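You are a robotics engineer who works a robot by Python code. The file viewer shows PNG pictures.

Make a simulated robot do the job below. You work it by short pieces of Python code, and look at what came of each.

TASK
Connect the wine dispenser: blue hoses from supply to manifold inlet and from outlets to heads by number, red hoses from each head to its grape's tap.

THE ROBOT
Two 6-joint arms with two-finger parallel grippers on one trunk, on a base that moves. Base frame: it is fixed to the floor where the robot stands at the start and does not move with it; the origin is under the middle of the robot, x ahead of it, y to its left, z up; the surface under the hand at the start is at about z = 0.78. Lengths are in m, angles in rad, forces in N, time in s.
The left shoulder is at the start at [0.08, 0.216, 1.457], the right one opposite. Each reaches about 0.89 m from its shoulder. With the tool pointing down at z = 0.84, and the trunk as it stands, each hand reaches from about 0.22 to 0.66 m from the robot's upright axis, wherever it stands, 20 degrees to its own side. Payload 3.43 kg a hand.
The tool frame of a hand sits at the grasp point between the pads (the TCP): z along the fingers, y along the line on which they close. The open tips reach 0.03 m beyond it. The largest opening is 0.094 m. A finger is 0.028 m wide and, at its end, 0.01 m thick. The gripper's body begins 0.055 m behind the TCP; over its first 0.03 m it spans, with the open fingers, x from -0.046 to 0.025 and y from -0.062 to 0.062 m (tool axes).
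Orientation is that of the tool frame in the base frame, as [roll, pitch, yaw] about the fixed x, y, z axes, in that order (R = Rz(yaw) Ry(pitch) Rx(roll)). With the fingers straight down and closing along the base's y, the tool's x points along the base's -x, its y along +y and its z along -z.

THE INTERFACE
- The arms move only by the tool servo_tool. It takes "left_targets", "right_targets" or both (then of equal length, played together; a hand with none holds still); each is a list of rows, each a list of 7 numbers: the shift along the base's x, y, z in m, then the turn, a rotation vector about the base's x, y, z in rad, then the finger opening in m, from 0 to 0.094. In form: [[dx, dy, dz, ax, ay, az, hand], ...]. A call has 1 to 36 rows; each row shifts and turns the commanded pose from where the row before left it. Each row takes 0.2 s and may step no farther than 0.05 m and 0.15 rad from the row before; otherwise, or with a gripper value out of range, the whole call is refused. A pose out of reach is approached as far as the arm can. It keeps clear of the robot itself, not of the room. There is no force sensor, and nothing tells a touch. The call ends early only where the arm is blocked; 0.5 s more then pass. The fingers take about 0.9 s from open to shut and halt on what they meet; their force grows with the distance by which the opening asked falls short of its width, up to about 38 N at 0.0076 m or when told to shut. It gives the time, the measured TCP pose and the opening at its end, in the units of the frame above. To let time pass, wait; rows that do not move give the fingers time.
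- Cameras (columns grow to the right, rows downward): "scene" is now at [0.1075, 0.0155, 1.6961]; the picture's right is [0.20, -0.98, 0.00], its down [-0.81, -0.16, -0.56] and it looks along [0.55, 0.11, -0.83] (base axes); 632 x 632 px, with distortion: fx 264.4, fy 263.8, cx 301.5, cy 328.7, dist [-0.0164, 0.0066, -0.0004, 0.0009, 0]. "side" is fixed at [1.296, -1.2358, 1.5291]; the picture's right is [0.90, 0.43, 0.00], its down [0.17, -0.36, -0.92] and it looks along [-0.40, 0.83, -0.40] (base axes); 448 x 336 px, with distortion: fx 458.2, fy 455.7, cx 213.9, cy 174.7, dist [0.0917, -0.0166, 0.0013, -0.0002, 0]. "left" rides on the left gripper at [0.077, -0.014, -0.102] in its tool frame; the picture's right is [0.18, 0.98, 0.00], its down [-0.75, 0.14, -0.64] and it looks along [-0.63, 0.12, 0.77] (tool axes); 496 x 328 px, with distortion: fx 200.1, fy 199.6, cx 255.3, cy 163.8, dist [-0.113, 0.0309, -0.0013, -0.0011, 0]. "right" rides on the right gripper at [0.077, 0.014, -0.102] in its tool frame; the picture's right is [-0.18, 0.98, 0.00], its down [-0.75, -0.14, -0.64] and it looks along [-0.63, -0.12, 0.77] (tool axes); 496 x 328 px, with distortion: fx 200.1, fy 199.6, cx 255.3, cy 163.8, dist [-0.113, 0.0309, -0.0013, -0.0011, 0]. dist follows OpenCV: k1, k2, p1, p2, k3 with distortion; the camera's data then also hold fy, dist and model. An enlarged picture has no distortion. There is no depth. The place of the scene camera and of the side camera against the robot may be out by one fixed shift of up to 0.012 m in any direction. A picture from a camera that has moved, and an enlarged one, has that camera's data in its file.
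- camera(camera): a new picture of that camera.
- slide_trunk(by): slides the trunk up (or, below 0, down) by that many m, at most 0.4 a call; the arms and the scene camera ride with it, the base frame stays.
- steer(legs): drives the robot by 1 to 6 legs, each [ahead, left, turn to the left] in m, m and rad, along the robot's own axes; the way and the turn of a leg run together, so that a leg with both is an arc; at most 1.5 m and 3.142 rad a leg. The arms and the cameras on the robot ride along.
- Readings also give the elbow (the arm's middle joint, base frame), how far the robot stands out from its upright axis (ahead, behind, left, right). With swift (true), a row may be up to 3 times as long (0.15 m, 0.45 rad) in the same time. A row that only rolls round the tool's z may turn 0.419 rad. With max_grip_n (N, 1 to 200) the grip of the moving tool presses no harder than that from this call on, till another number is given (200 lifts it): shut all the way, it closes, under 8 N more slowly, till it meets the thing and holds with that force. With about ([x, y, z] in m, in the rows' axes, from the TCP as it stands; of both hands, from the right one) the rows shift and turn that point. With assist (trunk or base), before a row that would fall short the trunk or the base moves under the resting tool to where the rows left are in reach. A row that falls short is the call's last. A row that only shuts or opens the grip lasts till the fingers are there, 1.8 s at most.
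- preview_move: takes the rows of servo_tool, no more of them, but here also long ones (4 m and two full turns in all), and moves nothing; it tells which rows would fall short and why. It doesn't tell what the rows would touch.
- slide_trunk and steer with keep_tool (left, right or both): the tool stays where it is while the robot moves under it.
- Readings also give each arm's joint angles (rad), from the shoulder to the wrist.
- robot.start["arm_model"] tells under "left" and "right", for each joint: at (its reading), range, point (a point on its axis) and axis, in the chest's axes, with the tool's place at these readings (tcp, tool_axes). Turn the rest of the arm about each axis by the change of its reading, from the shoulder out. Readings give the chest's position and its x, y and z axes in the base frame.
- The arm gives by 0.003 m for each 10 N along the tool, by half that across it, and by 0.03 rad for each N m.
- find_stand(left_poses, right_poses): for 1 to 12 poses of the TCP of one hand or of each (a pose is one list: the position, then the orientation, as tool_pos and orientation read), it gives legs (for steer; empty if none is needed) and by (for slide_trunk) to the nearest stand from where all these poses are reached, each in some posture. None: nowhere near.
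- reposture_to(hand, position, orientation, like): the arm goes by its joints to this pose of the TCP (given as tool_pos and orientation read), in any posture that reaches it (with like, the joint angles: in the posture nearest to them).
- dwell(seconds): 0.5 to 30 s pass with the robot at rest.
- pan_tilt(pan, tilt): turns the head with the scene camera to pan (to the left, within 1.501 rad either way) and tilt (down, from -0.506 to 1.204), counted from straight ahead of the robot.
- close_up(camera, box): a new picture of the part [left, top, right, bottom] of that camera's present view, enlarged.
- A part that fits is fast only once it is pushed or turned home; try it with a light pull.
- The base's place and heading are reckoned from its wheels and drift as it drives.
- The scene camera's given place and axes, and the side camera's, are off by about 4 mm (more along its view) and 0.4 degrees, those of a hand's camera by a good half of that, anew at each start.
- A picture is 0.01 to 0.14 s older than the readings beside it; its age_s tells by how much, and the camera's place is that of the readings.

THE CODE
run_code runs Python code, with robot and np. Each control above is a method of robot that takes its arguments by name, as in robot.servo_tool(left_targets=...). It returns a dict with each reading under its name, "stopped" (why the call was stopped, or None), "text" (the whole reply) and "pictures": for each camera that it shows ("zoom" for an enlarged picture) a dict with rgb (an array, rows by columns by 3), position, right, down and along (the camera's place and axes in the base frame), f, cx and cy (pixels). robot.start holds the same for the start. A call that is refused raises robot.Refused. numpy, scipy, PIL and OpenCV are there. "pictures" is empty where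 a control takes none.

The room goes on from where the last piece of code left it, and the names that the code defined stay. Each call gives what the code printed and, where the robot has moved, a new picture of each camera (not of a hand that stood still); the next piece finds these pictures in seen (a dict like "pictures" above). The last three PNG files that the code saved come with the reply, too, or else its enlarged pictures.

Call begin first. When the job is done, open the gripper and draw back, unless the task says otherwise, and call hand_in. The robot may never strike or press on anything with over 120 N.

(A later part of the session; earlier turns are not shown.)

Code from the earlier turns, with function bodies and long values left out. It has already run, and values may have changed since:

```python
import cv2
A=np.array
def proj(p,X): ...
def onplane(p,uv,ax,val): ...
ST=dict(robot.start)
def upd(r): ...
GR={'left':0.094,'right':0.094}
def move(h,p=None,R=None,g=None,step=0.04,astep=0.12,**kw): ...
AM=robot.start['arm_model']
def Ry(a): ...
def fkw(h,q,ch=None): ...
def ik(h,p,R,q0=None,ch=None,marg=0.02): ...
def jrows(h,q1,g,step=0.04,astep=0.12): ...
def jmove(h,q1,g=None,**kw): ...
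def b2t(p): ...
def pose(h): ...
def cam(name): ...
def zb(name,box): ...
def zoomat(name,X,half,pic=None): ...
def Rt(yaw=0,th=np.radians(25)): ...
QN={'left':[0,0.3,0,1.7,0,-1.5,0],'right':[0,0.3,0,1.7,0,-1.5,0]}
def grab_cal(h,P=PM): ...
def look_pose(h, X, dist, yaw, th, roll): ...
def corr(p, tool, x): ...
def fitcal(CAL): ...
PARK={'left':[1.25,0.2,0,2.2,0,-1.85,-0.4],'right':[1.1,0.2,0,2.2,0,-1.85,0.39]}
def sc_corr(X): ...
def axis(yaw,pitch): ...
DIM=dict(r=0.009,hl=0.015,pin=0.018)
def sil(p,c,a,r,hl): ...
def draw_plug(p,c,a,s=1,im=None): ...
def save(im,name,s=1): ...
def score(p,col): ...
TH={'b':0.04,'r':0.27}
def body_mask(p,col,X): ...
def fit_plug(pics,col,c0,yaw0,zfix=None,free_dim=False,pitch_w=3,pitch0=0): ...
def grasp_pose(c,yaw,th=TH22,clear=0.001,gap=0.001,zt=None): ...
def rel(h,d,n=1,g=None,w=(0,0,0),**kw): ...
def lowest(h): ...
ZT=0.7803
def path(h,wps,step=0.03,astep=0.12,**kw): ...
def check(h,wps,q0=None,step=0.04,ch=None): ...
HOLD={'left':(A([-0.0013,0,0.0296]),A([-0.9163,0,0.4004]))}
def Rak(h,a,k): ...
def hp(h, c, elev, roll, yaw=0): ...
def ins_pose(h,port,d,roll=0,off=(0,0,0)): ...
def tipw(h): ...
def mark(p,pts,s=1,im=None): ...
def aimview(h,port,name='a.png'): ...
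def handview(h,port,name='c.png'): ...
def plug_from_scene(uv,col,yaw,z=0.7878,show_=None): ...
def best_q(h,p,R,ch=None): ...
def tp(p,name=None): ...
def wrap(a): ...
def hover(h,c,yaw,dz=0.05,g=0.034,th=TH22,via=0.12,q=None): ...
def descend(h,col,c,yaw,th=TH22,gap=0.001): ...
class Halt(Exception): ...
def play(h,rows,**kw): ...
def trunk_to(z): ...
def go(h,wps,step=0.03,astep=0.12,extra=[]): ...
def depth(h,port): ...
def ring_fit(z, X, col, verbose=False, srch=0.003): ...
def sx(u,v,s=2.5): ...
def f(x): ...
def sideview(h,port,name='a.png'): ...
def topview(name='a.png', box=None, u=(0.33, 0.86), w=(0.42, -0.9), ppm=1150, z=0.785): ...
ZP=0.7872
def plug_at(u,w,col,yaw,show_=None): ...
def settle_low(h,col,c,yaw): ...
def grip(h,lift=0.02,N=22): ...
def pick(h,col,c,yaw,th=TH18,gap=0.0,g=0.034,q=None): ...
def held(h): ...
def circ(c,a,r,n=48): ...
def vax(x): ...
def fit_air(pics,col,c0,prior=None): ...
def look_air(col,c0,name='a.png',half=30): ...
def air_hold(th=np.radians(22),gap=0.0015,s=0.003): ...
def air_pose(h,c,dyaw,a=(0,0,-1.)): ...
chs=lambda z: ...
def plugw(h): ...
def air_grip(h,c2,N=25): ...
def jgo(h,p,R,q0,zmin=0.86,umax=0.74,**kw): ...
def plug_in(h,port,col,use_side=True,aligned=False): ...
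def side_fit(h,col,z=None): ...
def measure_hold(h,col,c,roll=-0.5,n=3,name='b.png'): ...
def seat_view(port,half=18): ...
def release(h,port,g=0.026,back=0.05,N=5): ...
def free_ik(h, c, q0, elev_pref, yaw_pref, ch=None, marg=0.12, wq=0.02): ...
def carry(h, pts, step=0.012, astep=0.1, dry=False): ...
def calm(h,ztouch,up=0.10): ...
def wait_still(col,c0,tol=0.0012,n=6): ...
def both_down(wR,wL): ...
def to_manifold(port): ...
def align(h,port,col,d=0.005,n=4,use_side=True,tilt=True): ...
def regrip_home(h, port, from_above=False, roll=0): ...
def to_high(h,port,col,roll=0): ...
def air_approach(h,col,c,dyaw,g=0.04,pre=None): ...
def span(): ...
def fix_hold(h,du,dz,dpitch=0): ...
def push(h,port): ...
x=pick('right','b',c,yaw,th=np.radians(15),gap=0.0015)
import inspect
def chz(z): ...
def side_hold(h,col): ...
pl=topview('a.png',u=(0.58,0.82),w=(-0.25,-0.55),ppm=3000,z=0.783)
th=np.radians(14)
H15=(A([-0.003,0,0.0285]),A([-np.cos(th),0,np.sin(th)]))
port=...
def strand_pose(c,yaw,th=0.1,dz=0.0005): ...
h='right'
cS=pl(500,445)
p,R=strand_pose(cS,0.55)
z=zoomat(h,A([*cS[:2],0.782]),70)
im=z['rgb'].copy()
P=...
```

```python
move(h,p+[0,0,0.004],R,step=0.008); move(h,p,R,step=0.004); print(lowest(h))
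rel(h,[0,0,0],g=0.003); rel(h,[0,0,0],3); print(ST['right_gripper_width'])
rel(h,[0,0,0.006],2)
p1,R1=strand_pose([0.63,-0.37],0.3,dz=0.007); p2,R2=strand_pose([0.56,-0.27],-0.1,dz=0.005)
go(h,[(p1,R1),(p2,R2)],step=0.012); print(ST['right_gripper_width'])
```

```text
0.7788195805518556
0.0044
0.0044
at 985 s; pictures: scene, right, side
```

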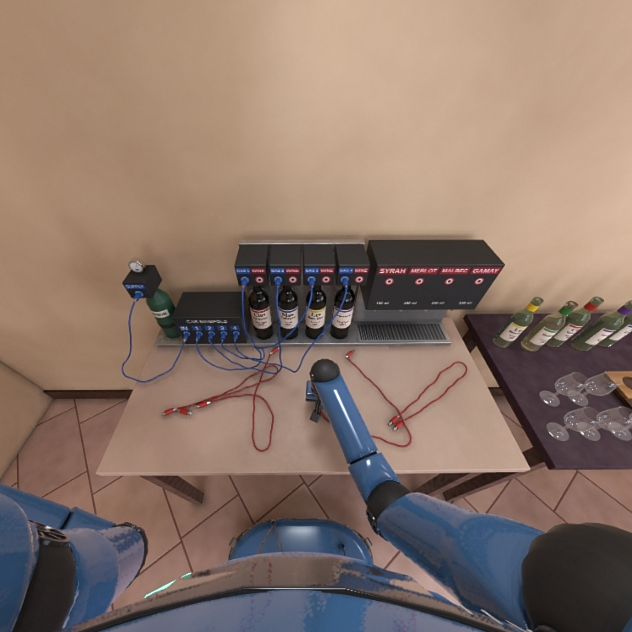

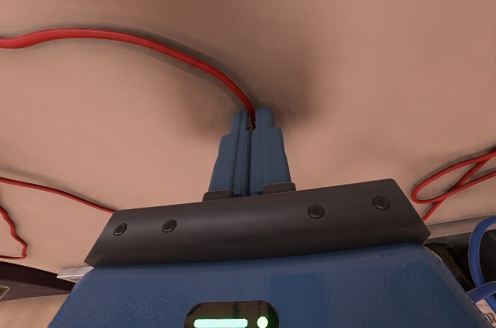

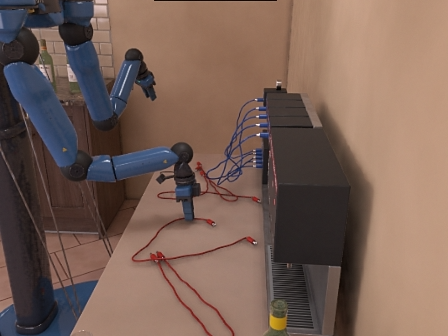

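```python
rel(h,[0,0,-0.003],1); rel(h,[0,0,0],g=0.016); rel(h,[0,0,0],2); rel(h,[0,0,0.10],4)
rows,P=jrows('right',PARK['right'],0.026); print(P.min(0),P.max(0))
jmove('right',PARK['right'],0.026)
pl=topview('a.png',u=(0.34,0.84),w=(-0.1,-0.9),ppm=1600,z=0.784)
```

```text
[ 0.3402 -0.8274  0.9155] [ 0.5925 -0.2704  1.048 ]
plan: u=0.84-y/1600, w=-0.1-x/1600
at 992 s; pictures: scene, right, side, a.png
```

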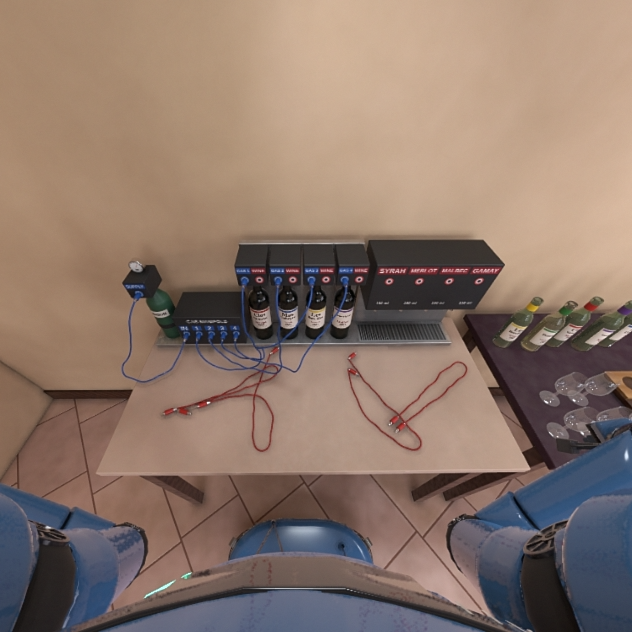

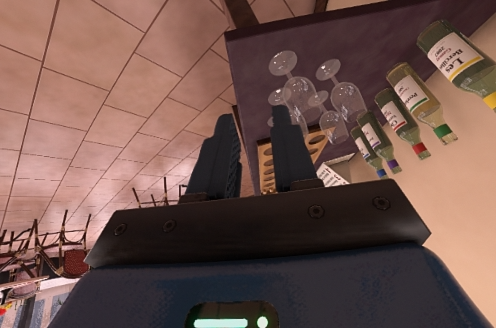

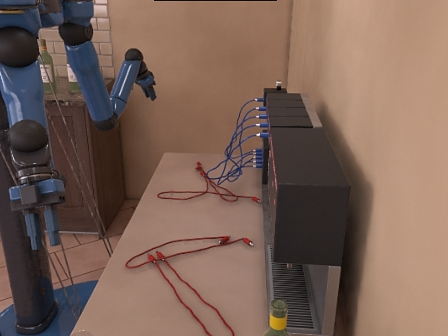

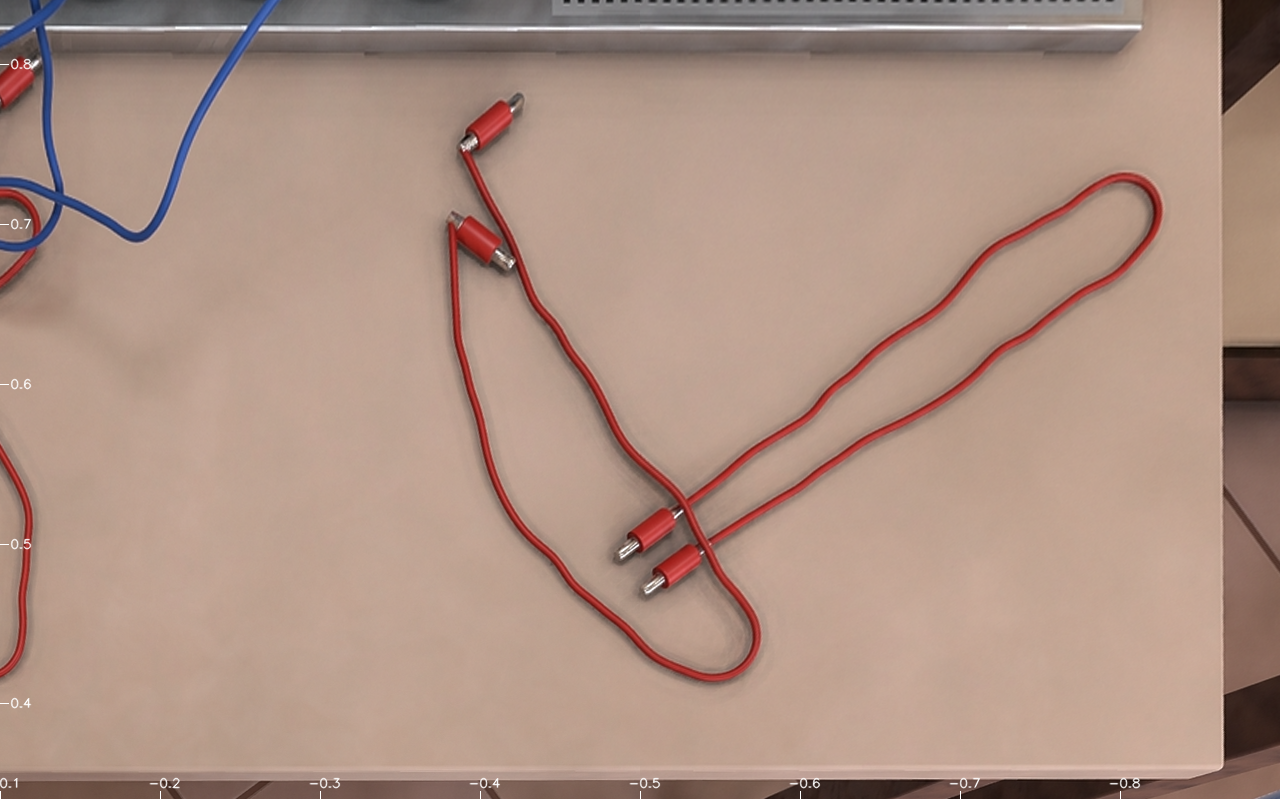

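```python
for thd in(22,28,34):
  for h,ports in(('right',['T3','T4']),('left',['W3','W4'])):
    HOLD[h]=air_hold(np.radians(thd))
    for port in ports:
        s=''
        for z in(1.32,1.38):
            for rl in(-0.4,-0.25,-0.1):
                q1,e1=ik(h,*ins_pose(h,port,0.03,rl),QN[h],chz(z)); q2,e2=ik(h,*ins_pose(h,port,-0.03,rl),q1,chz(z))
                s+=f' | {z} {rl}: '+(f'el {q2[3]:.2f} wr {q1[5]:.2f}' if max(e1,e2)<0.001 else 'no')
        print(thd,h,port,s)
print(A(AM['right']['range']),A(AM['left']['range']))
for h in('left','right'):
    HOLD[h]=H15
    for z in(1.42,1.48,1.54):
        for c in ([0.62,-0.28,1.72],[0.55,-0.25,1.72]):
            q=A([0,1.0,0,2.0,0,-1.8,0.]); 
            for i in range(4): q,e=free_ik(h,A(c),q,1.2,0.3 if h=='right' else -0.5,chz(z))
            a=fkw(h,q,chz(z))[1]@HOLD[h][1]
            print(h,z,c,q.round(2),round(e,4),'elev',np.arcsin(a[2]).round(2),'yaw',np.arctan2(a[1],a[0]).round(2))
for h,dy in(('left',-1.0),('right',1.0)):
    HOLD[h]=air_hold(np.radians(26))
    for z in(1.42,1.48,1.54):
        for c in ([0.61,-0.28,0.875],[0.54,-0.25,0.875]):
            print(h,z,c,[q.round(2) for q in best_q(h,*air_pose(h,c,dy),chz(z)) if q[5]<0])
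```

```text
22 right T3  | 1.32 -0.4: el 1.16 wr -1.82 | 1.32 -0.25: el 1.10 wr -1.87 | 1.32 -0.1: el 1.03 wr -1.90 | 1.38 -0.4: el 1.12 wr -1.70 | 1.38 -0.25: el 1.07 wr -1.75 | 1.38 -0.1: el 1.00 wr -1.79
22 right T4  | 1.32 -0.4: el 0.93 wr -1.70 | 1.32 -0.25: el 0.82 wr -1.75 | 1.32 -0.1: el 0.66 wr -1.78 | 1.38 -0.4: el 0.88 wr -1.58 | 1.38 -0.25: el 0.78 wr -1.63 | 1.38 -0.1: el 0.61 wr -1.67
22 left W3  | 1.32 -0.4: el 1.08 wr -1.78 | 1.32 -0.25: el 1.00 wr -1.83 | 1.32 -0.1: el 0.89 wr -1.86 | 1.38 -0.4: el 1.05 wr -1.67 | 1.38 -0.25: el 0.97 wr -1.72 | 1.38 -0.1: el 0.87 wr -1.76
22 left W4  | 1.32 -0.4: el 0.70 wr -1.62 | 1.32 -0.25: el 0.45 wr -1.66 | 1.32 -0.1: no | 1.38 -0.4: el 0.64 wr -1.51 | 1.38 -0.25: el 0.36 wr -1.55 | 1.38 -0.1: no
28 right T3  | 1.32 -0.4: el 1.27 wr -1.75 | 1.32 -0.25: el 1.23 wr -1.80 | 1.32 -0.1: el 1.16 wr -1.84 | 1.38 -0.4: el 1.24 wr -1.62 | 1.38 -0.25: el 1.19 wr -1.68 | 1.38 -0.1: el 1.13 wr -1.72
28 right T4  | 1.32 -0.4: el 1.06 wr -1.64 | 1.32 -0.25: el 0.97 wr -1.69 | 1.32 -0.1: el 0.86 wr -1.73 | 1.38 -0.4: el 1.02 wr -1.52 | 1.38 -0.25: el 0.93 wr -1.57 | 1.38 -0.1: el 0.81 wr -1.61
28 left W3  | 1.32 -0.4: el 1.20 wr -1.72 | 1.32 -0.25: el 1.13 wr -1.77 | 1.32 -0.1: el 1.04 wr -1.81 | 1.38 -0.4: el 1.16 wr -1.60 | 1.38 -0.25: el 1.10 wr -1.65 | 1.38 -0.1: el 1.01 wr -1.69
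28 left W4  | 1.32 -0.4: el 0.87 wr -1.57 | 1.32 -0.25: el 0.72 wr -1.62 | 1.32 -0.1: el 0.48 wr -1.65 | 1.38 -0.4: el 0.82 wr -1.45 | 1.38 -0.25: el 0.67 wr -1.51 | 1.38 -0.1: el 0.38 wr -1.54
34 right T3  | 1.32 -0.4: el 1.37 wr -1.67 | 1.32 -0.25: el 1.33 wr -1.73 | 1.32 -0.1: el 1.27 wr -1.76 | 1.38 -0.4: el 1.33 wr -1.54 | 1.38 -0.25: el 1.29 wr -1.59 | 1.38 -0.1: el 1.23 wr -1.64
34 right T4  | 1.32 -0.4: el 1.17 wr -1.57 | 1.32 -0.25: el 1.09 wr -1.63 | 1.32 -0.1: el 0.99 wr -1.66 | 1.38 -0.4: el 1.12 wr -1.44 | 1.38 -0.25: el 1.04 wr -1.50 | 1.38 -0.1: el 0.95 wr -1.55
34 left W3  | 1.32 -0.4: el 1.29 wr -1.65 | 1.32 -0.25: el 1.23 wr -1.70 | 1.32 -0.1: el 1.16 wr -1.74 | 1.38 -0.4: el 1.25 wr -1.52 | 1.38 -0.25: el 1.20 wr -1.57 | 1.38 -0.1: el 1.12 wr -1.62
34 left W4  | 1.32 -0.4: el 0.99 wr -1.51 | 1.32 -0.25: el 0.87 wr -1.56 | 1.32 -0.1: el 0.72 wr -1.60 | 1.38 -0.4: el 0.94 wr -1.39 | 1.38 -0.25: el 0.82 wr -1.44 | 1.38 -0.1: el 0.66 wr -1.49
[[-1.8675  1.8675]
 [-1.1519  2.1642]
 [ 0.      0.    ]
 [ 0.0349  2.5656]
 [-2.8623  2.8623]
 [-2.0071  2.0071]
 [-3.002   3.002 ]] [[-1.8675  1.8675]
 [-1.1519  2.1642]
 [ 0.      0.    ]
 [ 0.0349  2.5656]
 [-2.8623  2.8623]
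 [-2.0071  2.0071]
 [-3.002   3.002 ]]
left 1.42 [0.62, -0.28, 1.72] [-0.58  1.47  0.    1.9  -0.1  -1.89 -0.02] 0.0 elev 1.23 yaw -0.5
left 1.42 [0.55, -0.25, 1.72] [-0.72  1.39  0.    2.19 -0.35 -1.89 -0.15] 0.0 elev 1.43 yaw -0.4
left 1.48 [0.62, -0.28, 1.72] [-0.58  1.31  0.    2.04 -0.09 -1.89 -0.02] 0.0 elev 1.22 yaw -0.5
left 1.48 [0.55, -0.25, 1.72] [-0.69  1.22  0.    2.33 -0.29 -1.89 -0.12] 0.0 elev 1.41 yaw -0.43
left 1.54 [0.62, -0.28, 1.72] [-0.58  1.15  0.    2.16 -0.09 -1.86 -0.01] 0.0 elev 1.2 yaw -0.5
left 1.54 [0.55, -0.25, 1.72] [-0.48  1.06  0.    2.45  0.18 -1.89  0.07] 0.0001 elev 1.37 yaw -0.66
right 1.42 [0.62, -0.28, 1.72] [-0.25  1.39  0.    2.17  0.09 -1.89  0.04] 0.0 elev 1.42 yaw 0.33
right 1.42 [0.55, -0.25, 1.72] [-0.69  1.4   0.    2.27 -0.63 -1.89 -0.3 ] 0.0 elev 1.45 yaw 0.08
right 1.48 [0.62, -0.28, 1.72] [-0.25  1.23  0.    2.29  0.08 -1.89  0.03] 0.0 elev 1.39 yaw 0.32
right 1.48 [0.55, -0.25, 1.72] [-0.16  1.21  0.    2.45  0.48 -1.89  0.23] 0.0001 elev 1.47 yaw 0.63
right 1.54 [0.62, -0.28, 1.72] [-0.26  1.08  0.    2.39  0.06 -1.89  0.02] 0.0 elev 1.34 yaw 0.31
right 1.54 [0.55, -0.25, 1.72] [-0.03  1.12  0.    2.45  0.8  -1.89  0.31] 0.0001 elev 1.31 yaw 0.74
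left 1.42 [0.61, -0.28, 0.875] [array([-0.32,  0.1 ,  0.  ,  1.33,  1.04, -0.71,  1.9 ])]
left 1.42 [0.54, -0.25, 0.875] [array([-0.3 , -0.12,  0.  ,  1.56,  1.02, -0.73,  1.91])]
left 1.48 [0.61, -0.28, 0.875] [array([-0.32,  0.17,  0.  ,  1.03,  1.3 , -0.62,  1.56])]
left 1.48 [0.54, -0.25, 0.875] [array([-0.3 , -0.06,  0.  ,  1.31,  1.24, -0.65,  1.63])]
left 1.54 [0.61, -0.28, 0.875] [array([-0.32,  0.36,  0.  ,  0.5 ,  1.79, -0.61,  0.97])]
left 1.54 [0.54, -0.25, 0.875] [array([-0.3 ,  0.05,  0.  ,  0.96,  1.57, -0.61,  1.23])]
right 1.42 [0.61, -0.28, 0.875] [array([ 0.08,  0.05,  0.  ,  1.38,  1.13, -1.08,  1.66])]
right 1.42 [0.54, -0.25, 0.875] [array([-0.  , -0.15,  0.  ,  1.59,  1.11, -1.01,  1.71])]
right 1.48 [0.61, -0.28, 0.875] [array([ 0.08,  0.12,  0.  ,  1.09,  1.25, -1.  ,  1.43])]
right 1.48 [0.54, -0.25, 0.875] [array([-0.  , -0.09,  0.  ,  1.34,  1.24, -0.93,  1.49])]
right 1.54 [0.61, -0.28, 0.875] [array([ 0.08,  0.28,  0.  ,  0.64,  1.45, -0.93,  1.07])]
right 1.54 [0.54, -0.25, 0.875] [array([-0.  ,  0.02,  0.  ,  1.  ,  1.41, -0.88,  1.21])]
at 992 s; pictures: none, as the robot has not moved
```

```python
def pinch(h,c,yaw,g=0.02,th=0.1,from_park=True):
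    p,R=strand_pose(c,yaw,th,dz=0.001); GR[h]=g
    if from_park:
        qs=best_q(h,p,R); q=min(qs,key=lambda x:abs(x[6])+abs(x[4]))
        jgo(h,p+[-0.02,0,0.10],R,q,zmin=0.87)
    move(h,p+[0,0,0.02],R,step=0.02)
    z=zoomat(h,A([*c[:2],0.782]),70); im=z['rgb'].copy()
    for sg in(-1,1):
        P=[p+R@A([sx,sg*sy,0.03]) for sx,sy in((-0.014,g/2),(0.014,g/2),(0.014,g/2+0.01),(-0.014,g/2+0.01))]
        cv2.polylines(im,[proj(z,A(P)).astype(np.int32)],True,(0,255,0),1,cv2.LINE_AA)
    save(im,'b.png',1.2)
    move(h,p+[0,0,0.004],R,step=0.008); move(h,p,R,step=0.004); print('lowest',lowest(h))
    rel(h,[0,0,0],g=0.003); rel(h,[0,0,0],3); w=ST[h+'_gripper_width']; print(w)
    if not 0.0037<w<0.0056: raise Halt('no strand')
    rel(h,[0,0,0.005],2)
def unpinch(h,g=0.05):
    rel(h,[0,0,0.782-lowest(h)],1); rel(h,[0,0,0],g=g); rel(h,[0,0,0],3); rel(h,[0,0,0.02],4); rel(h,[0,0,0.08],3)
h='right'; cS=pl(457,330); print(cS)
pinch(h,cS,0.05)
go(h,[strand_pose([0.58,-0.32],0.35,dz=0.006),strand_pose([0.50,-0.32],0.6,dz=0.005)],step=0.012); print(ST['right_gripper_width'])
unpinch(h)
```

```text
[ 0.6338 -0.3856  0.7872]
lowest 0.7808419363999518
0.0044
0.0044
at 1010 s; pictures: scene, right, side, b.png
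```

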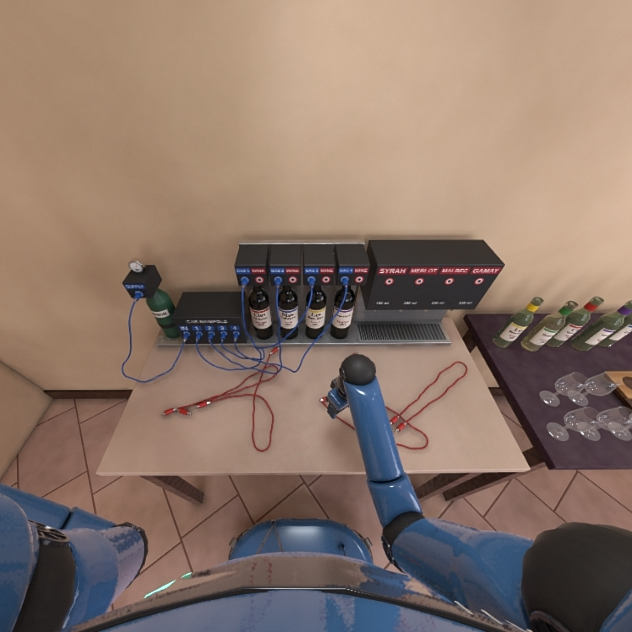

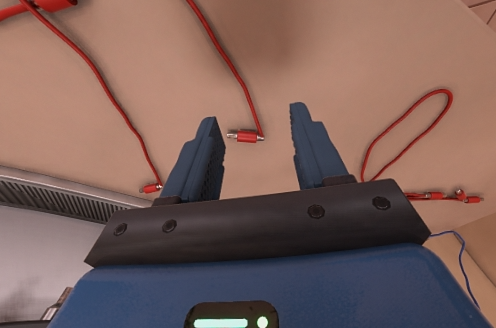

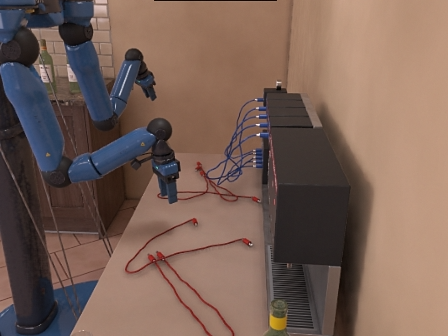

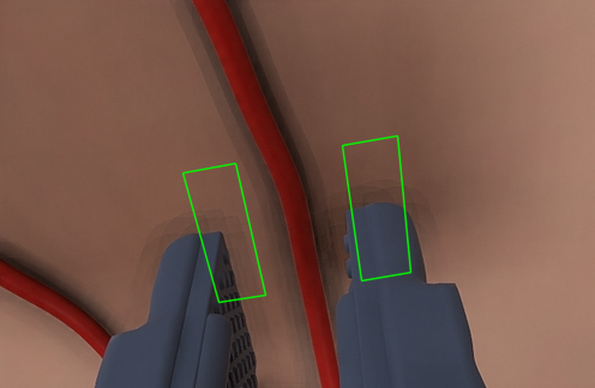

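```python
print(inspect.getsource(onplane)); print(TH, ZT, ZP)
pc=cam('right'); c=onplane(pc,(247,136),0.7875); print(c)
z=zoomat('right',c,40,pc); x,e=fit_plug([z],'r',c,-1.0,ZP,pitch_w=10); print(x,e)
save(draw_plug(z,x[:3],axis(x[3],x[4])),'a.png',1.5)
print([q.round(2) for q in best_q('right',*grasp_pose(x[:3],x[3],np.radians(15)))])
```

```text
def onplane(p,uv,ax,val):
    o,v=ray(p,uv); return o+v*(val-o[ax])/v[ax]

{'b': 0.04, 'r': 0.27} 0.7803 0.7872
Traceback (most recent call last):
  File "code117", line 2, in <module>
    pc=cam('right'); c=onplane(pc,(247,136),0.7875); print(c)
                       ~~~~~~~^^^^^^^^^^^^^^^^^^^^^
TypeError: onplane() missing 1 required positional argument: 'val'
at 1010 s; pictures: none, as the robot has not moved
```

```python
pc=cam('right'); c=onplane(pc,(247,136),2,0.7875); print(c)
z=zoomat('right',c,40,pc); x,e=fit_plug([z],'r',c,-1.0,ZP,pitch_w=10); print(x,e)
save(draw_plug(z,x[:3],axis(x[3],x[4])),'a.png',1.5)
print([q.round(2) for q in best_q('right',*grasp_pose(x[:3],x[3],np.radians(15)))])
```

```text
[ 0.583  -0.2939  0.7875]
[ 0.5843 -0.2935  0.7872 -1.3385  0.096   0.0072  0.012 ] 0.1047601526999065
[array([-0.41,  0.33,  0.  ,  1.3 , -0.26, -1.67,  1.72])]
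at 1010 s; pictures: a.png
```

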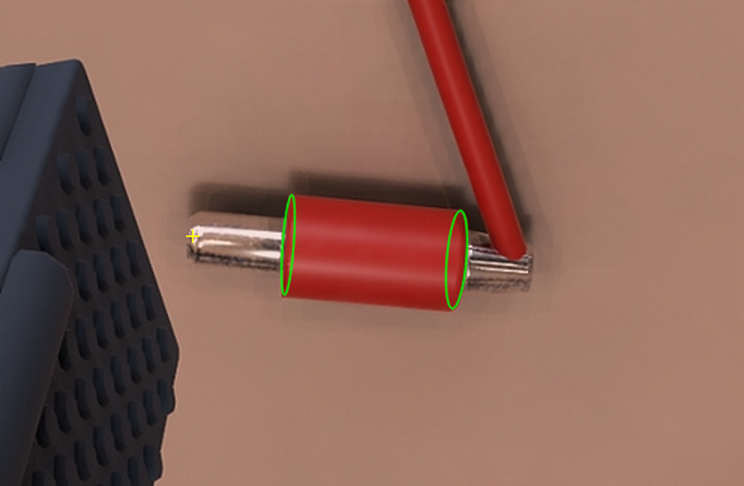

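```python
h='right'; th=np.radians(15); c=x[:3]; yaw=x[3]
assert hover(h,c,yaw,th=th,g=0.026,via=0.09)
x=descend(h,'r',c,yaw,th=th,gap=-0.0055)
p,R=grasp_pose(x[:3],x[3],th,gap=0.0015); move(h,p,R,step=0.002)
settle_low(h,'r',x[:3],x[3])
p,R=pose(h); z=zoomat(h,plugw(h),55); save(draw_plug(z,plugw(h),R@HOLD[h][1]),'b.png',1.5)
```

```text
hover fit [ 0.584  -0.2948  0.7872 -1.2786  0.1136] 0.2
low fit [ 0.5838 -0.2915  0.7872 -1.2602  0.0622] 0.2 in tool [ 0.0053 -0.0003  0.0271] [-0.9653  0.0092  0.2609] lowest 0.7821
in tool [ 0.0093 -0.0022  0.0238] [-0.9642  0.0546  0.2595] lowest 0.78
at 1018 s; pictures: scene, right, side, a.png, b.png
```

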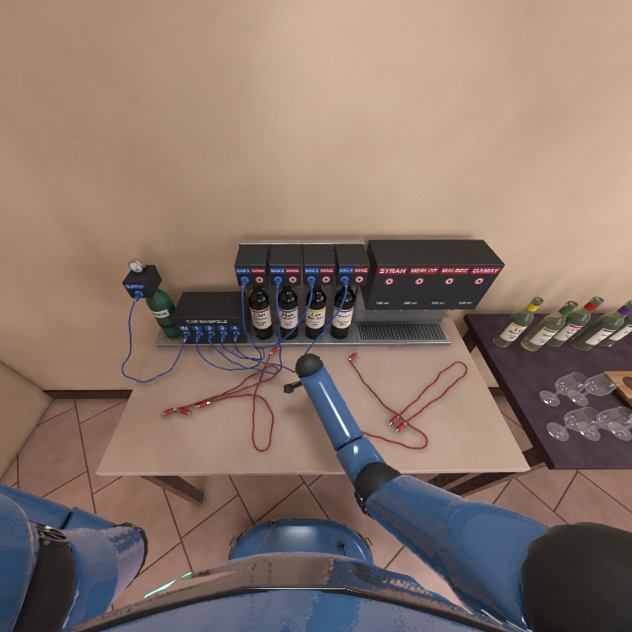

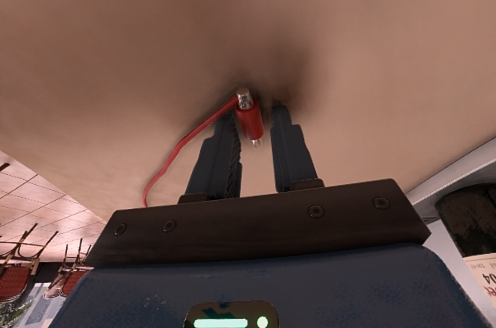

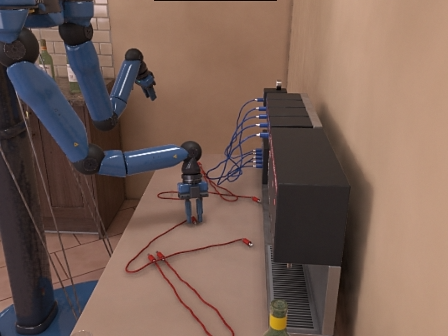

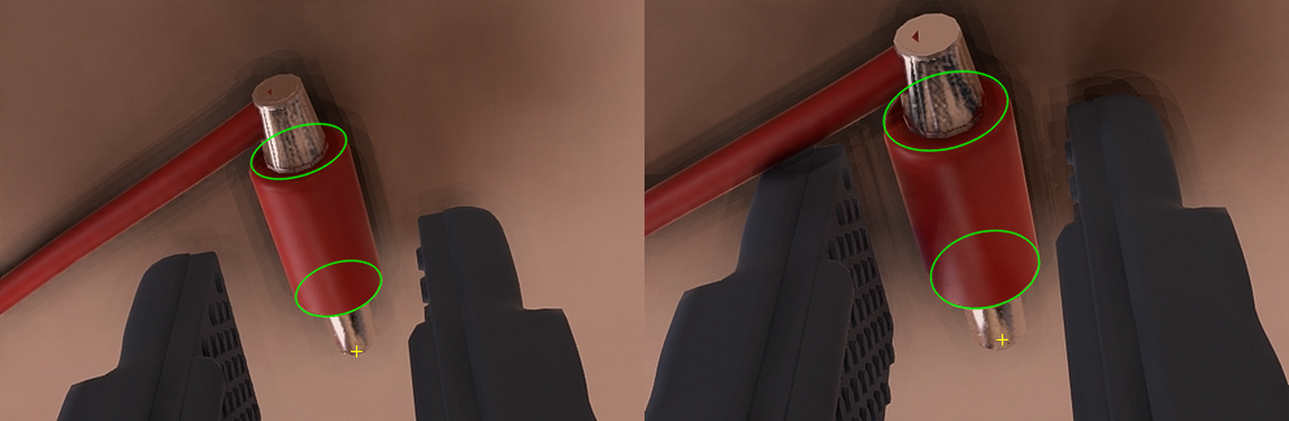

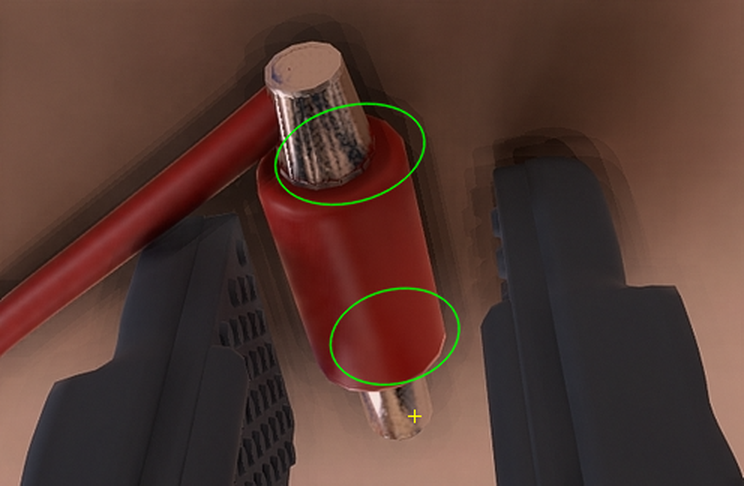

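```python
def reseat(h,col,c_new,yaw_new,th=np.radians(15),gap=0.0015):
    # lay the held plug down at c_new with its hose trailing, and take it afresh
    R=Rt(yaw_new,th); p=A([c_new[0],c_new[1],0])-R@HOLD[h][0]; p[2]=0.7808-(R@A([0.014,0,0.03]))[2]
    go(h,[(p+[0,0,0.006],R)],step=0.012,astep=0.1); move(h,p,R,step=0.003)
    rel(h,[0,0,0],g=0.03,max_grip_n=200); rel(h,[0,0,0],2)
    c=plugw(h); c[2]=ZP
    for it in range(3):
        z=zoomat(h,c,55); x,e=fit_plug([z],col,c,yaw_new,ZP,pitch_w=10); print('fit',x[:5],round(e,2))
        if e>0.45: save(draw_plug(z,x[:3],axis(x[3],x[4])),'a.png',1.5); raise Halt('fit')
        c=x[:3]; yaw_new=x[3]; p,R=grasp_pose(c,yaw_new,th,gap=gap); d=p-pose(h)[0]
        if abs(d@axis(yaw_new,0))<0.0012 and np.linalg.norm(d)<0.003: break
        move(h,p,R,step=0.004)
    settle_low(h,col,c,yaw_new)
    p,R=pose(h); z=zoomat(h,plugw(h),55); save(draw_plug(z,plugw(h),R@HOLD[h][1]),'a.png',1.5)
rel(h,[0,0,0],g=0.0,max_grip_n=15); rel(h,[0,0,0],2); print(ST['right_gripper_width']); held(h)
rel(h,[0,0,0.006],2); print(plugw(h))
reseat(h,'r',[0.615,-0.275],0.4)
```

```text
0.0142
[ 0.5802 -0.2774  0.7947]
fit [ 0.6141 -0.2671  0.7872  0.549   0.0788] 0.25
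fit [ 0.6133 -0.2692  0.7872  0.5501  0.0209] 0.16
fit [ 0.6147 -0.269   0.7872  0.5556  0.0559] 0.17
in tool [-0.0041  0.0005  0.0291] [-0.9673  0.0101  0.2533] lowest 0.7817
at 1030 s; pictures: scene, right, side, a.png
```

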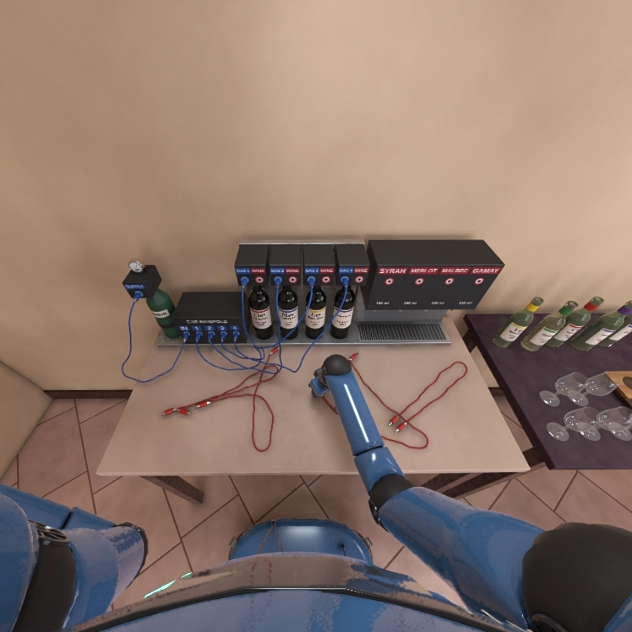

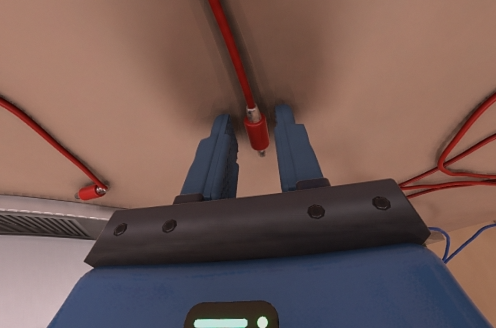

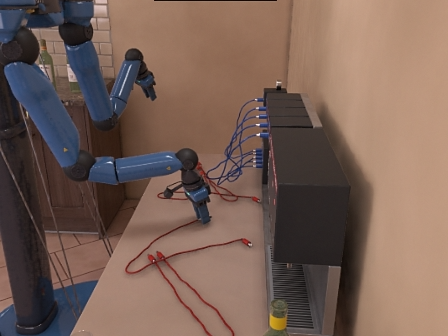

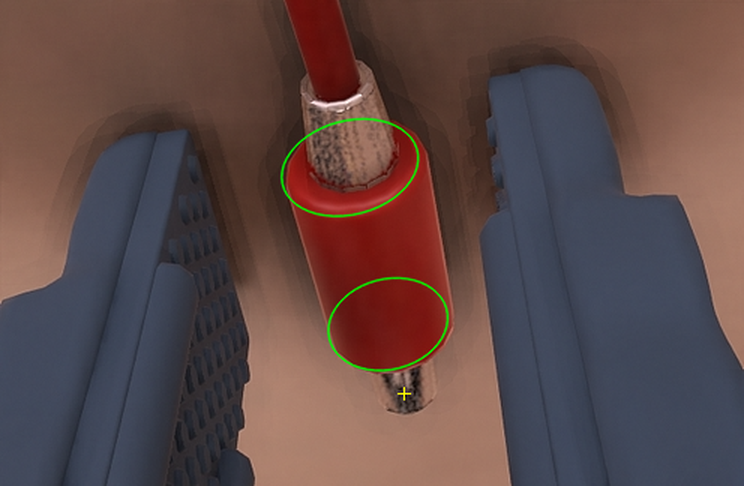

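```python
rel(h,[0,0,-0.001]); ct,at=HOLD[h]; HOLD[h]=(ct+pose(h)[1].T@A([0,0,0.001]),at)
grip(h,N=25)
carry(h,[([0.58,-0.36,0.95],0.1,0.45),([0.58,-0.45,1.08],0.35,0.3)],step=0.02)
trunk_to(1.46)
carry(h,[([0.60,-0.47,1.30],0.7,0.2)],step=0.02)
```

```text
width 0.0136 0.0136
carry end q [ 0.24  0.16  0.    2.39  0.35 -1.89 -0.31] elev 0.46 yaw 0.28
carry end q [ 0.4   0.36  0.    2.45  0.66 -1.89 -0.21] elev 0.74 yaw 0.31
at 1042 s; pictures: scene, right, left, side, b.png
```

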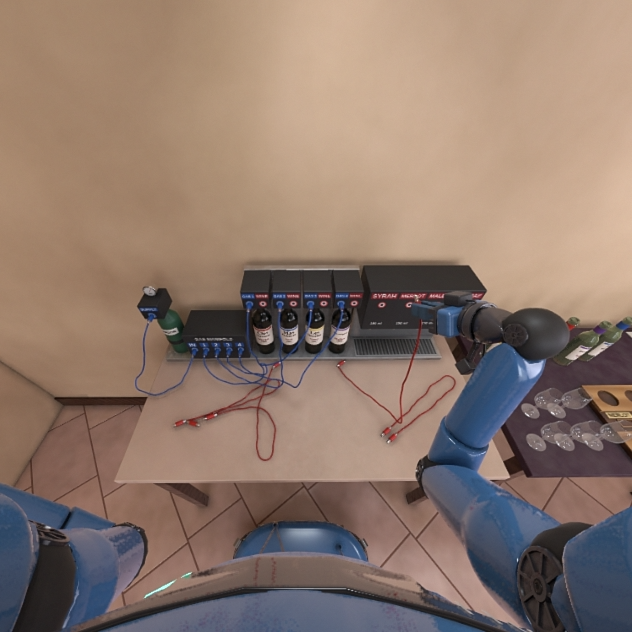

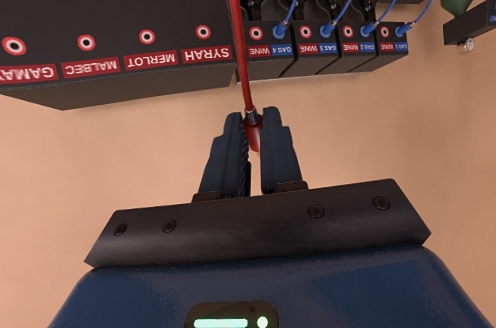

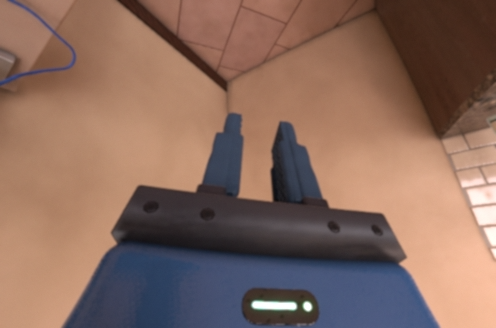

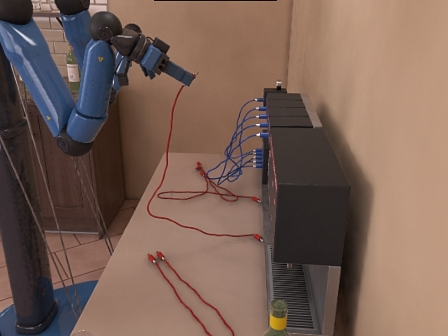

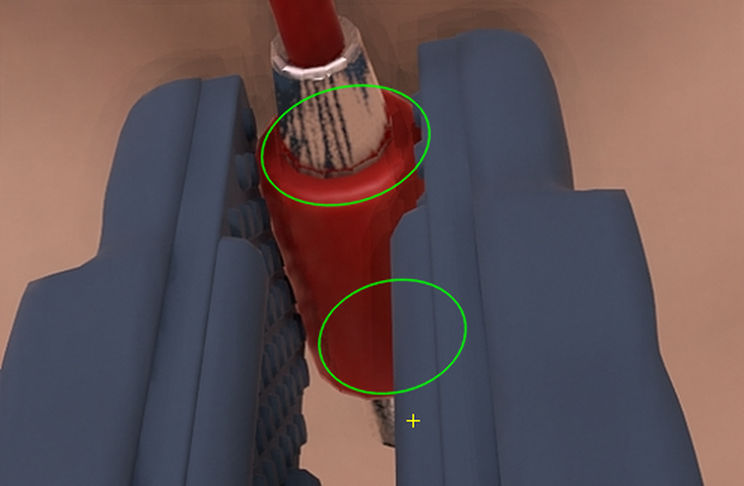

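```python
carry(h,[([0.64,-0.42,1.45],0.95,0.3),([0.645,-0.36,1.58],1.15,0.3),([0.645,-0.345,1.63],1.2,0.3)],step=0.015)
upd(robot.dwell(seconds=1.5))
save(zoomat('side',A([0.64,-0.35,0.83]),60)['rgb'],'a.png',1.5)
```

```text
carry end q [-0.01  1.08  0.    2.33  0.34 -1.89  0.09] elev 1.26 yaw 0.32
at 1050 s; pictures: scene, right, side, a.png
```

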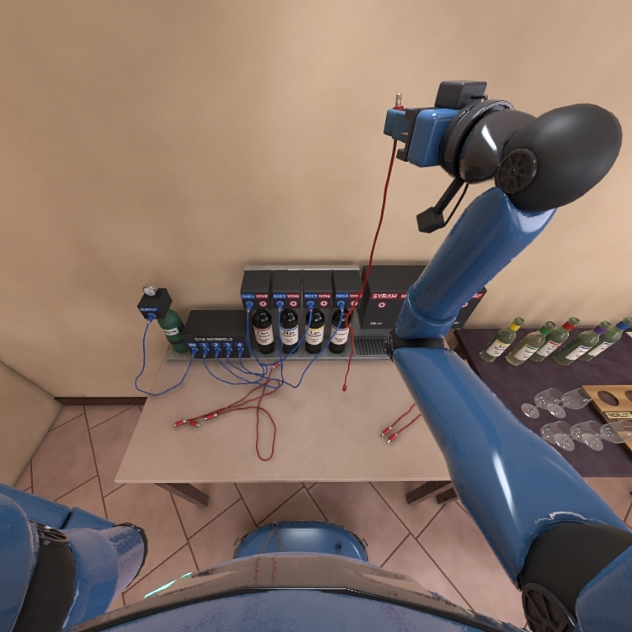

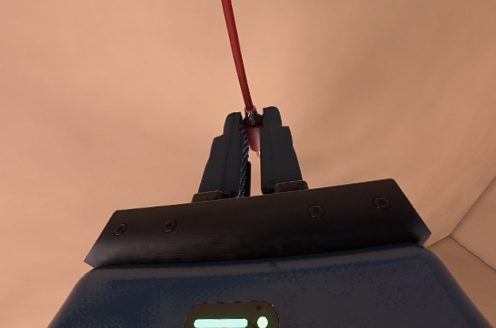

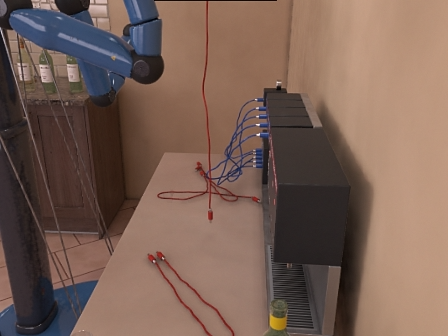

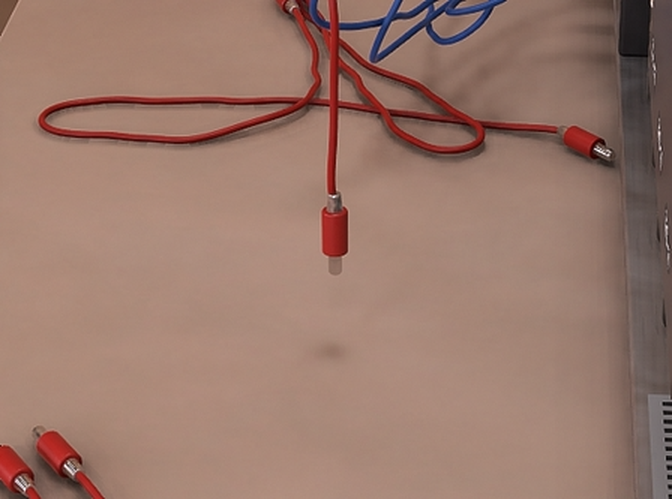

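```python
carry(h,[([0.615,-0.315,1.63],1.25,0.3)],step=0.008)
pw=plugw(h); c,a,e=look_air('r',pw-A([0.005,0.005,0.78]),half=45); L=pw[2]-c[2]; print('L',L)
calm(h,0.781+L,0.10)
pw=plugw(h); c=wait_still('r',pw-A([0.005,0.01,L]))
```

```text
carry end q [-0.12  1.04  0.    2.44  0.22 -1.89  0.07] elev 1.34 yaw 0.32
hanging [ 0.6026 -0.317   0.8502] [-0.0553  0.015  -0.9984] 0.87
L 0.7800330615980292
hanging [ 0.6037 -0.3253  0.8833] [ 0.0066 -0.0046 -1.    ] 0.38
hanging [ 0.6039 -0.3253  0.8831] [-0.0033  0.0026 -1.    ] 0.19
at 1069 s; pictures: scene, right, side, b.png, a.png
```

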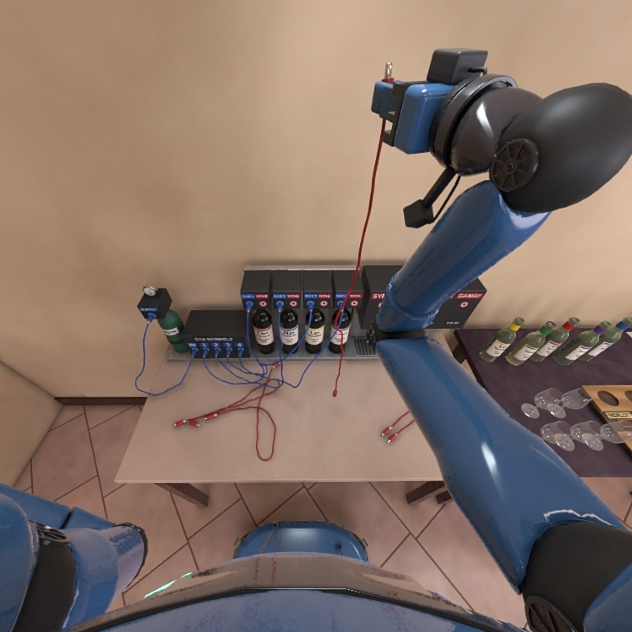

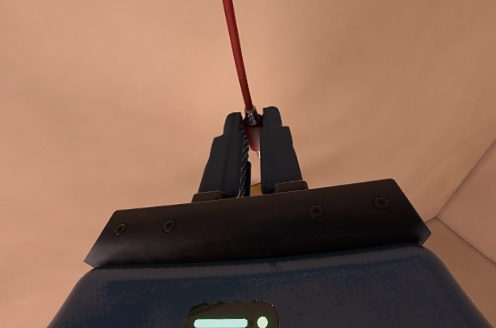

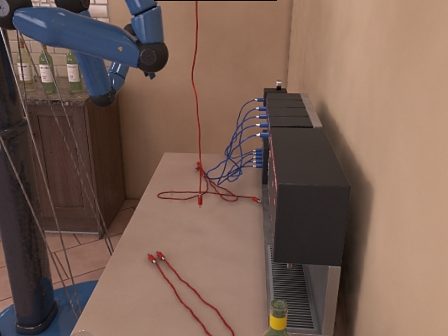

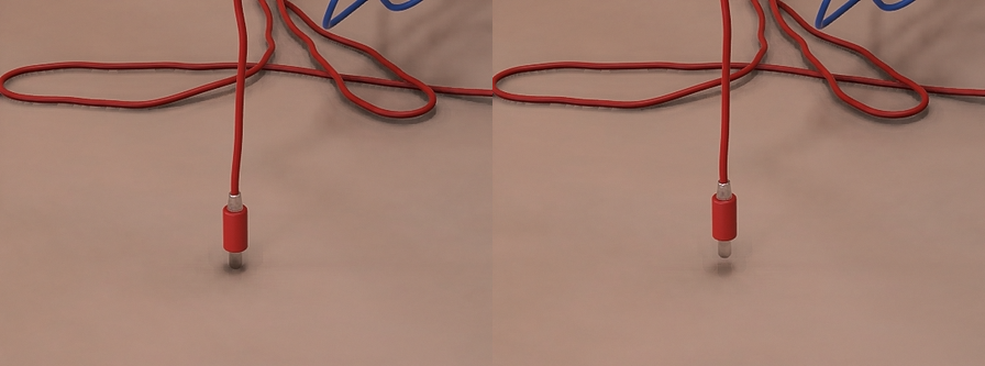

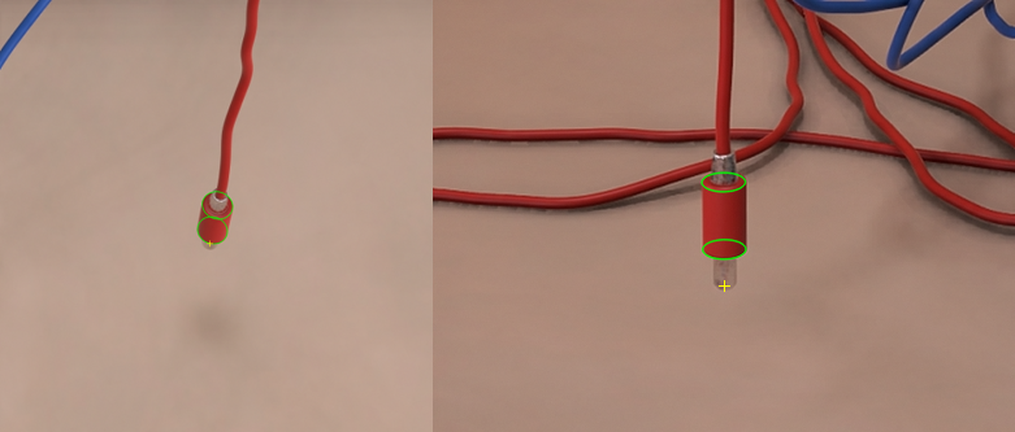

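```python
TH_AIR=[np.radians(28)]
def air_hold(th=None,gap=0.0015,s=0.003):
    th=TH_AIR[0] if th is None else th
    at=A([-np.cos(th),0,np.sin(th)]); up=A([-np.sin(th),0,-np.cos(th)])
    return A([-0.014,0,0.03])+(gap-DIM['hl'])*at+s*up,at
HOLD['left']=air_hold()
for dy in(-1.2,-1.1,-1.0):
    print(dy,[q.round(2) for q in best_q('left',*air_pose('left',c,dy))])
print(ST['right_elbow'],b2t(A(ST['right_elbow'])) if 1 else 0)
c2,e=air_approach('left','r',c,-1.15,pre=([0.46,-0.03,1.0],-1.3,[0.48,-0.17,0.99]))
```

```text
-1.2 [array([-0.37,  0.25,  0.  ,  1.04,  1.15, -0.79,  1.66]), array([-0.37,  0.25,  0.  ,  1.04, -1.99,  0.79, -1.48])]
-1.1 [array([-0.4 ,  0.2 ,  0.  ,  1.11,  1.11, -0.68,  1.77])]
-1.0 [array([-0.44,  0.17,  0.  ,  1.16,  1.04, -0.56,  1.9 ])]
[0.5876, -0.1834, 1.3481] [ 0.4803 -0.3779  1.3483]
path z 1.0 u 0.487 w -0.03 0.444 [-0.38  0.23  0.    1.08  1.13 -0.73  1.71]
hand fit [ 0.6041 -0.3253  0.8831] [ 0.1586 -0.0174  0.0049] 0.08
in tool [-0.0053 -0.0005  0.022 ] wanted [-0.0057  0.      0.0222] 0.11
at 1084 s; pictures: scene, left, side, a.png
```

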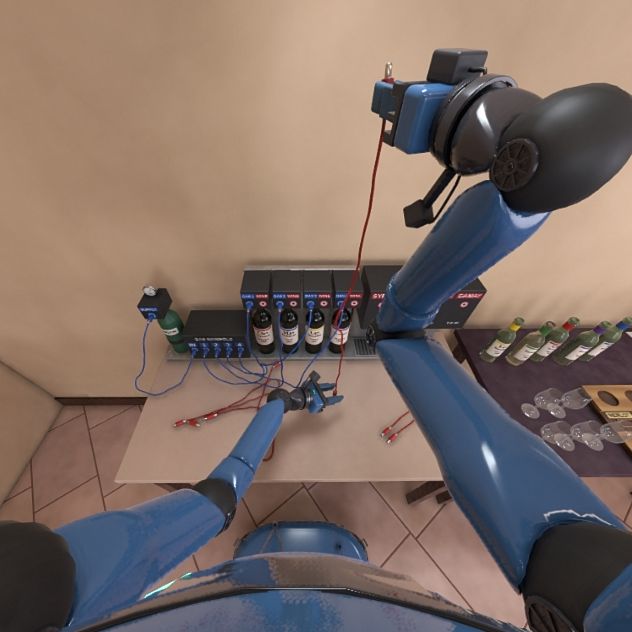

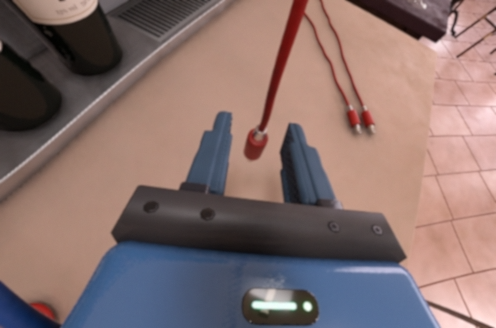

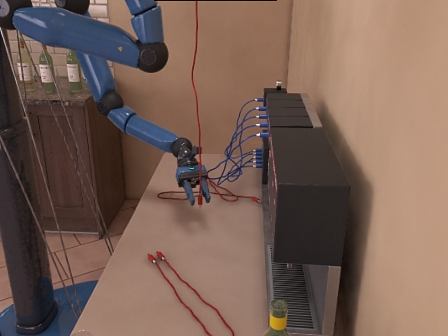

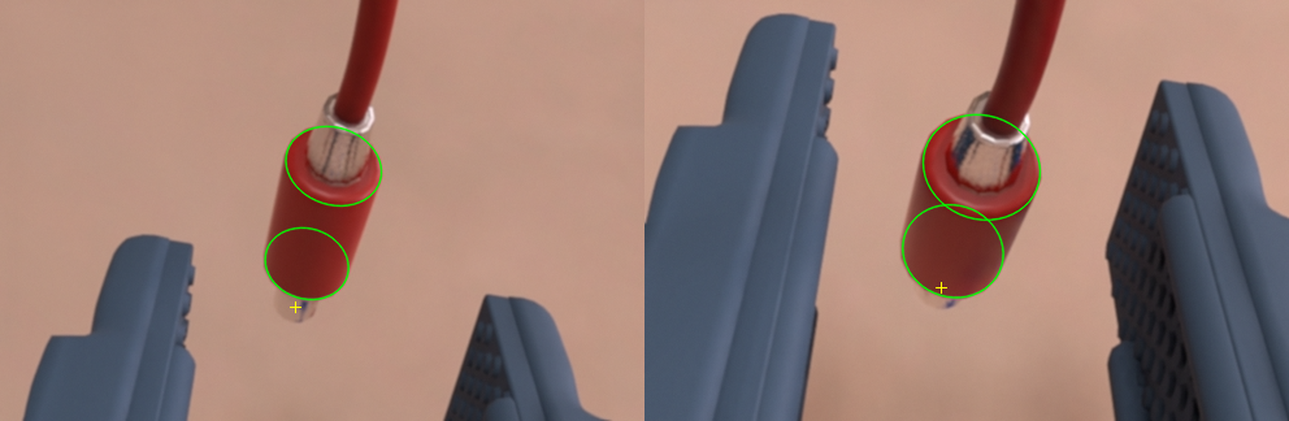

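```python
air_grip('left',c2)
carry('right',[([0.63,-0.36,1.50],1.1,0.25)],step=0.02); span()
go('left',[air_pose('left',[0.53,-0.24,0.97],-1.2)],step=0.02); held('left'); span()
carry('right',[([0.65,-0.48,1.36],0.8,0.0),([0.66,-0.55,1.22],0.5,-0.1)],step=0.02); span()
go('left',[air_pose('left',[0.50,-0.13,1.02],-1.3)],step=0.02); held('left'); span()
jgo('left',*hp('left',[0.60,-0.14,1.12],0.15,-0.1,-0.15),QN['left'],step=0.025); held('left'); span()
```

```text
width 0.014
carry end q [ 0.13  0.79  0.    2.45  0.61 -1.89  0.07] elev 1.07 yaw 0.42
span 0.619
span 0.554
carry end q [ 0.3   0.4   0.    2.16  0.15 -1.82 -0.12] elev 0.5 yaw -0.1
span 0.42
span 0.491
span 0.424
at 1106 s; pictures: scene, right, left, side
```

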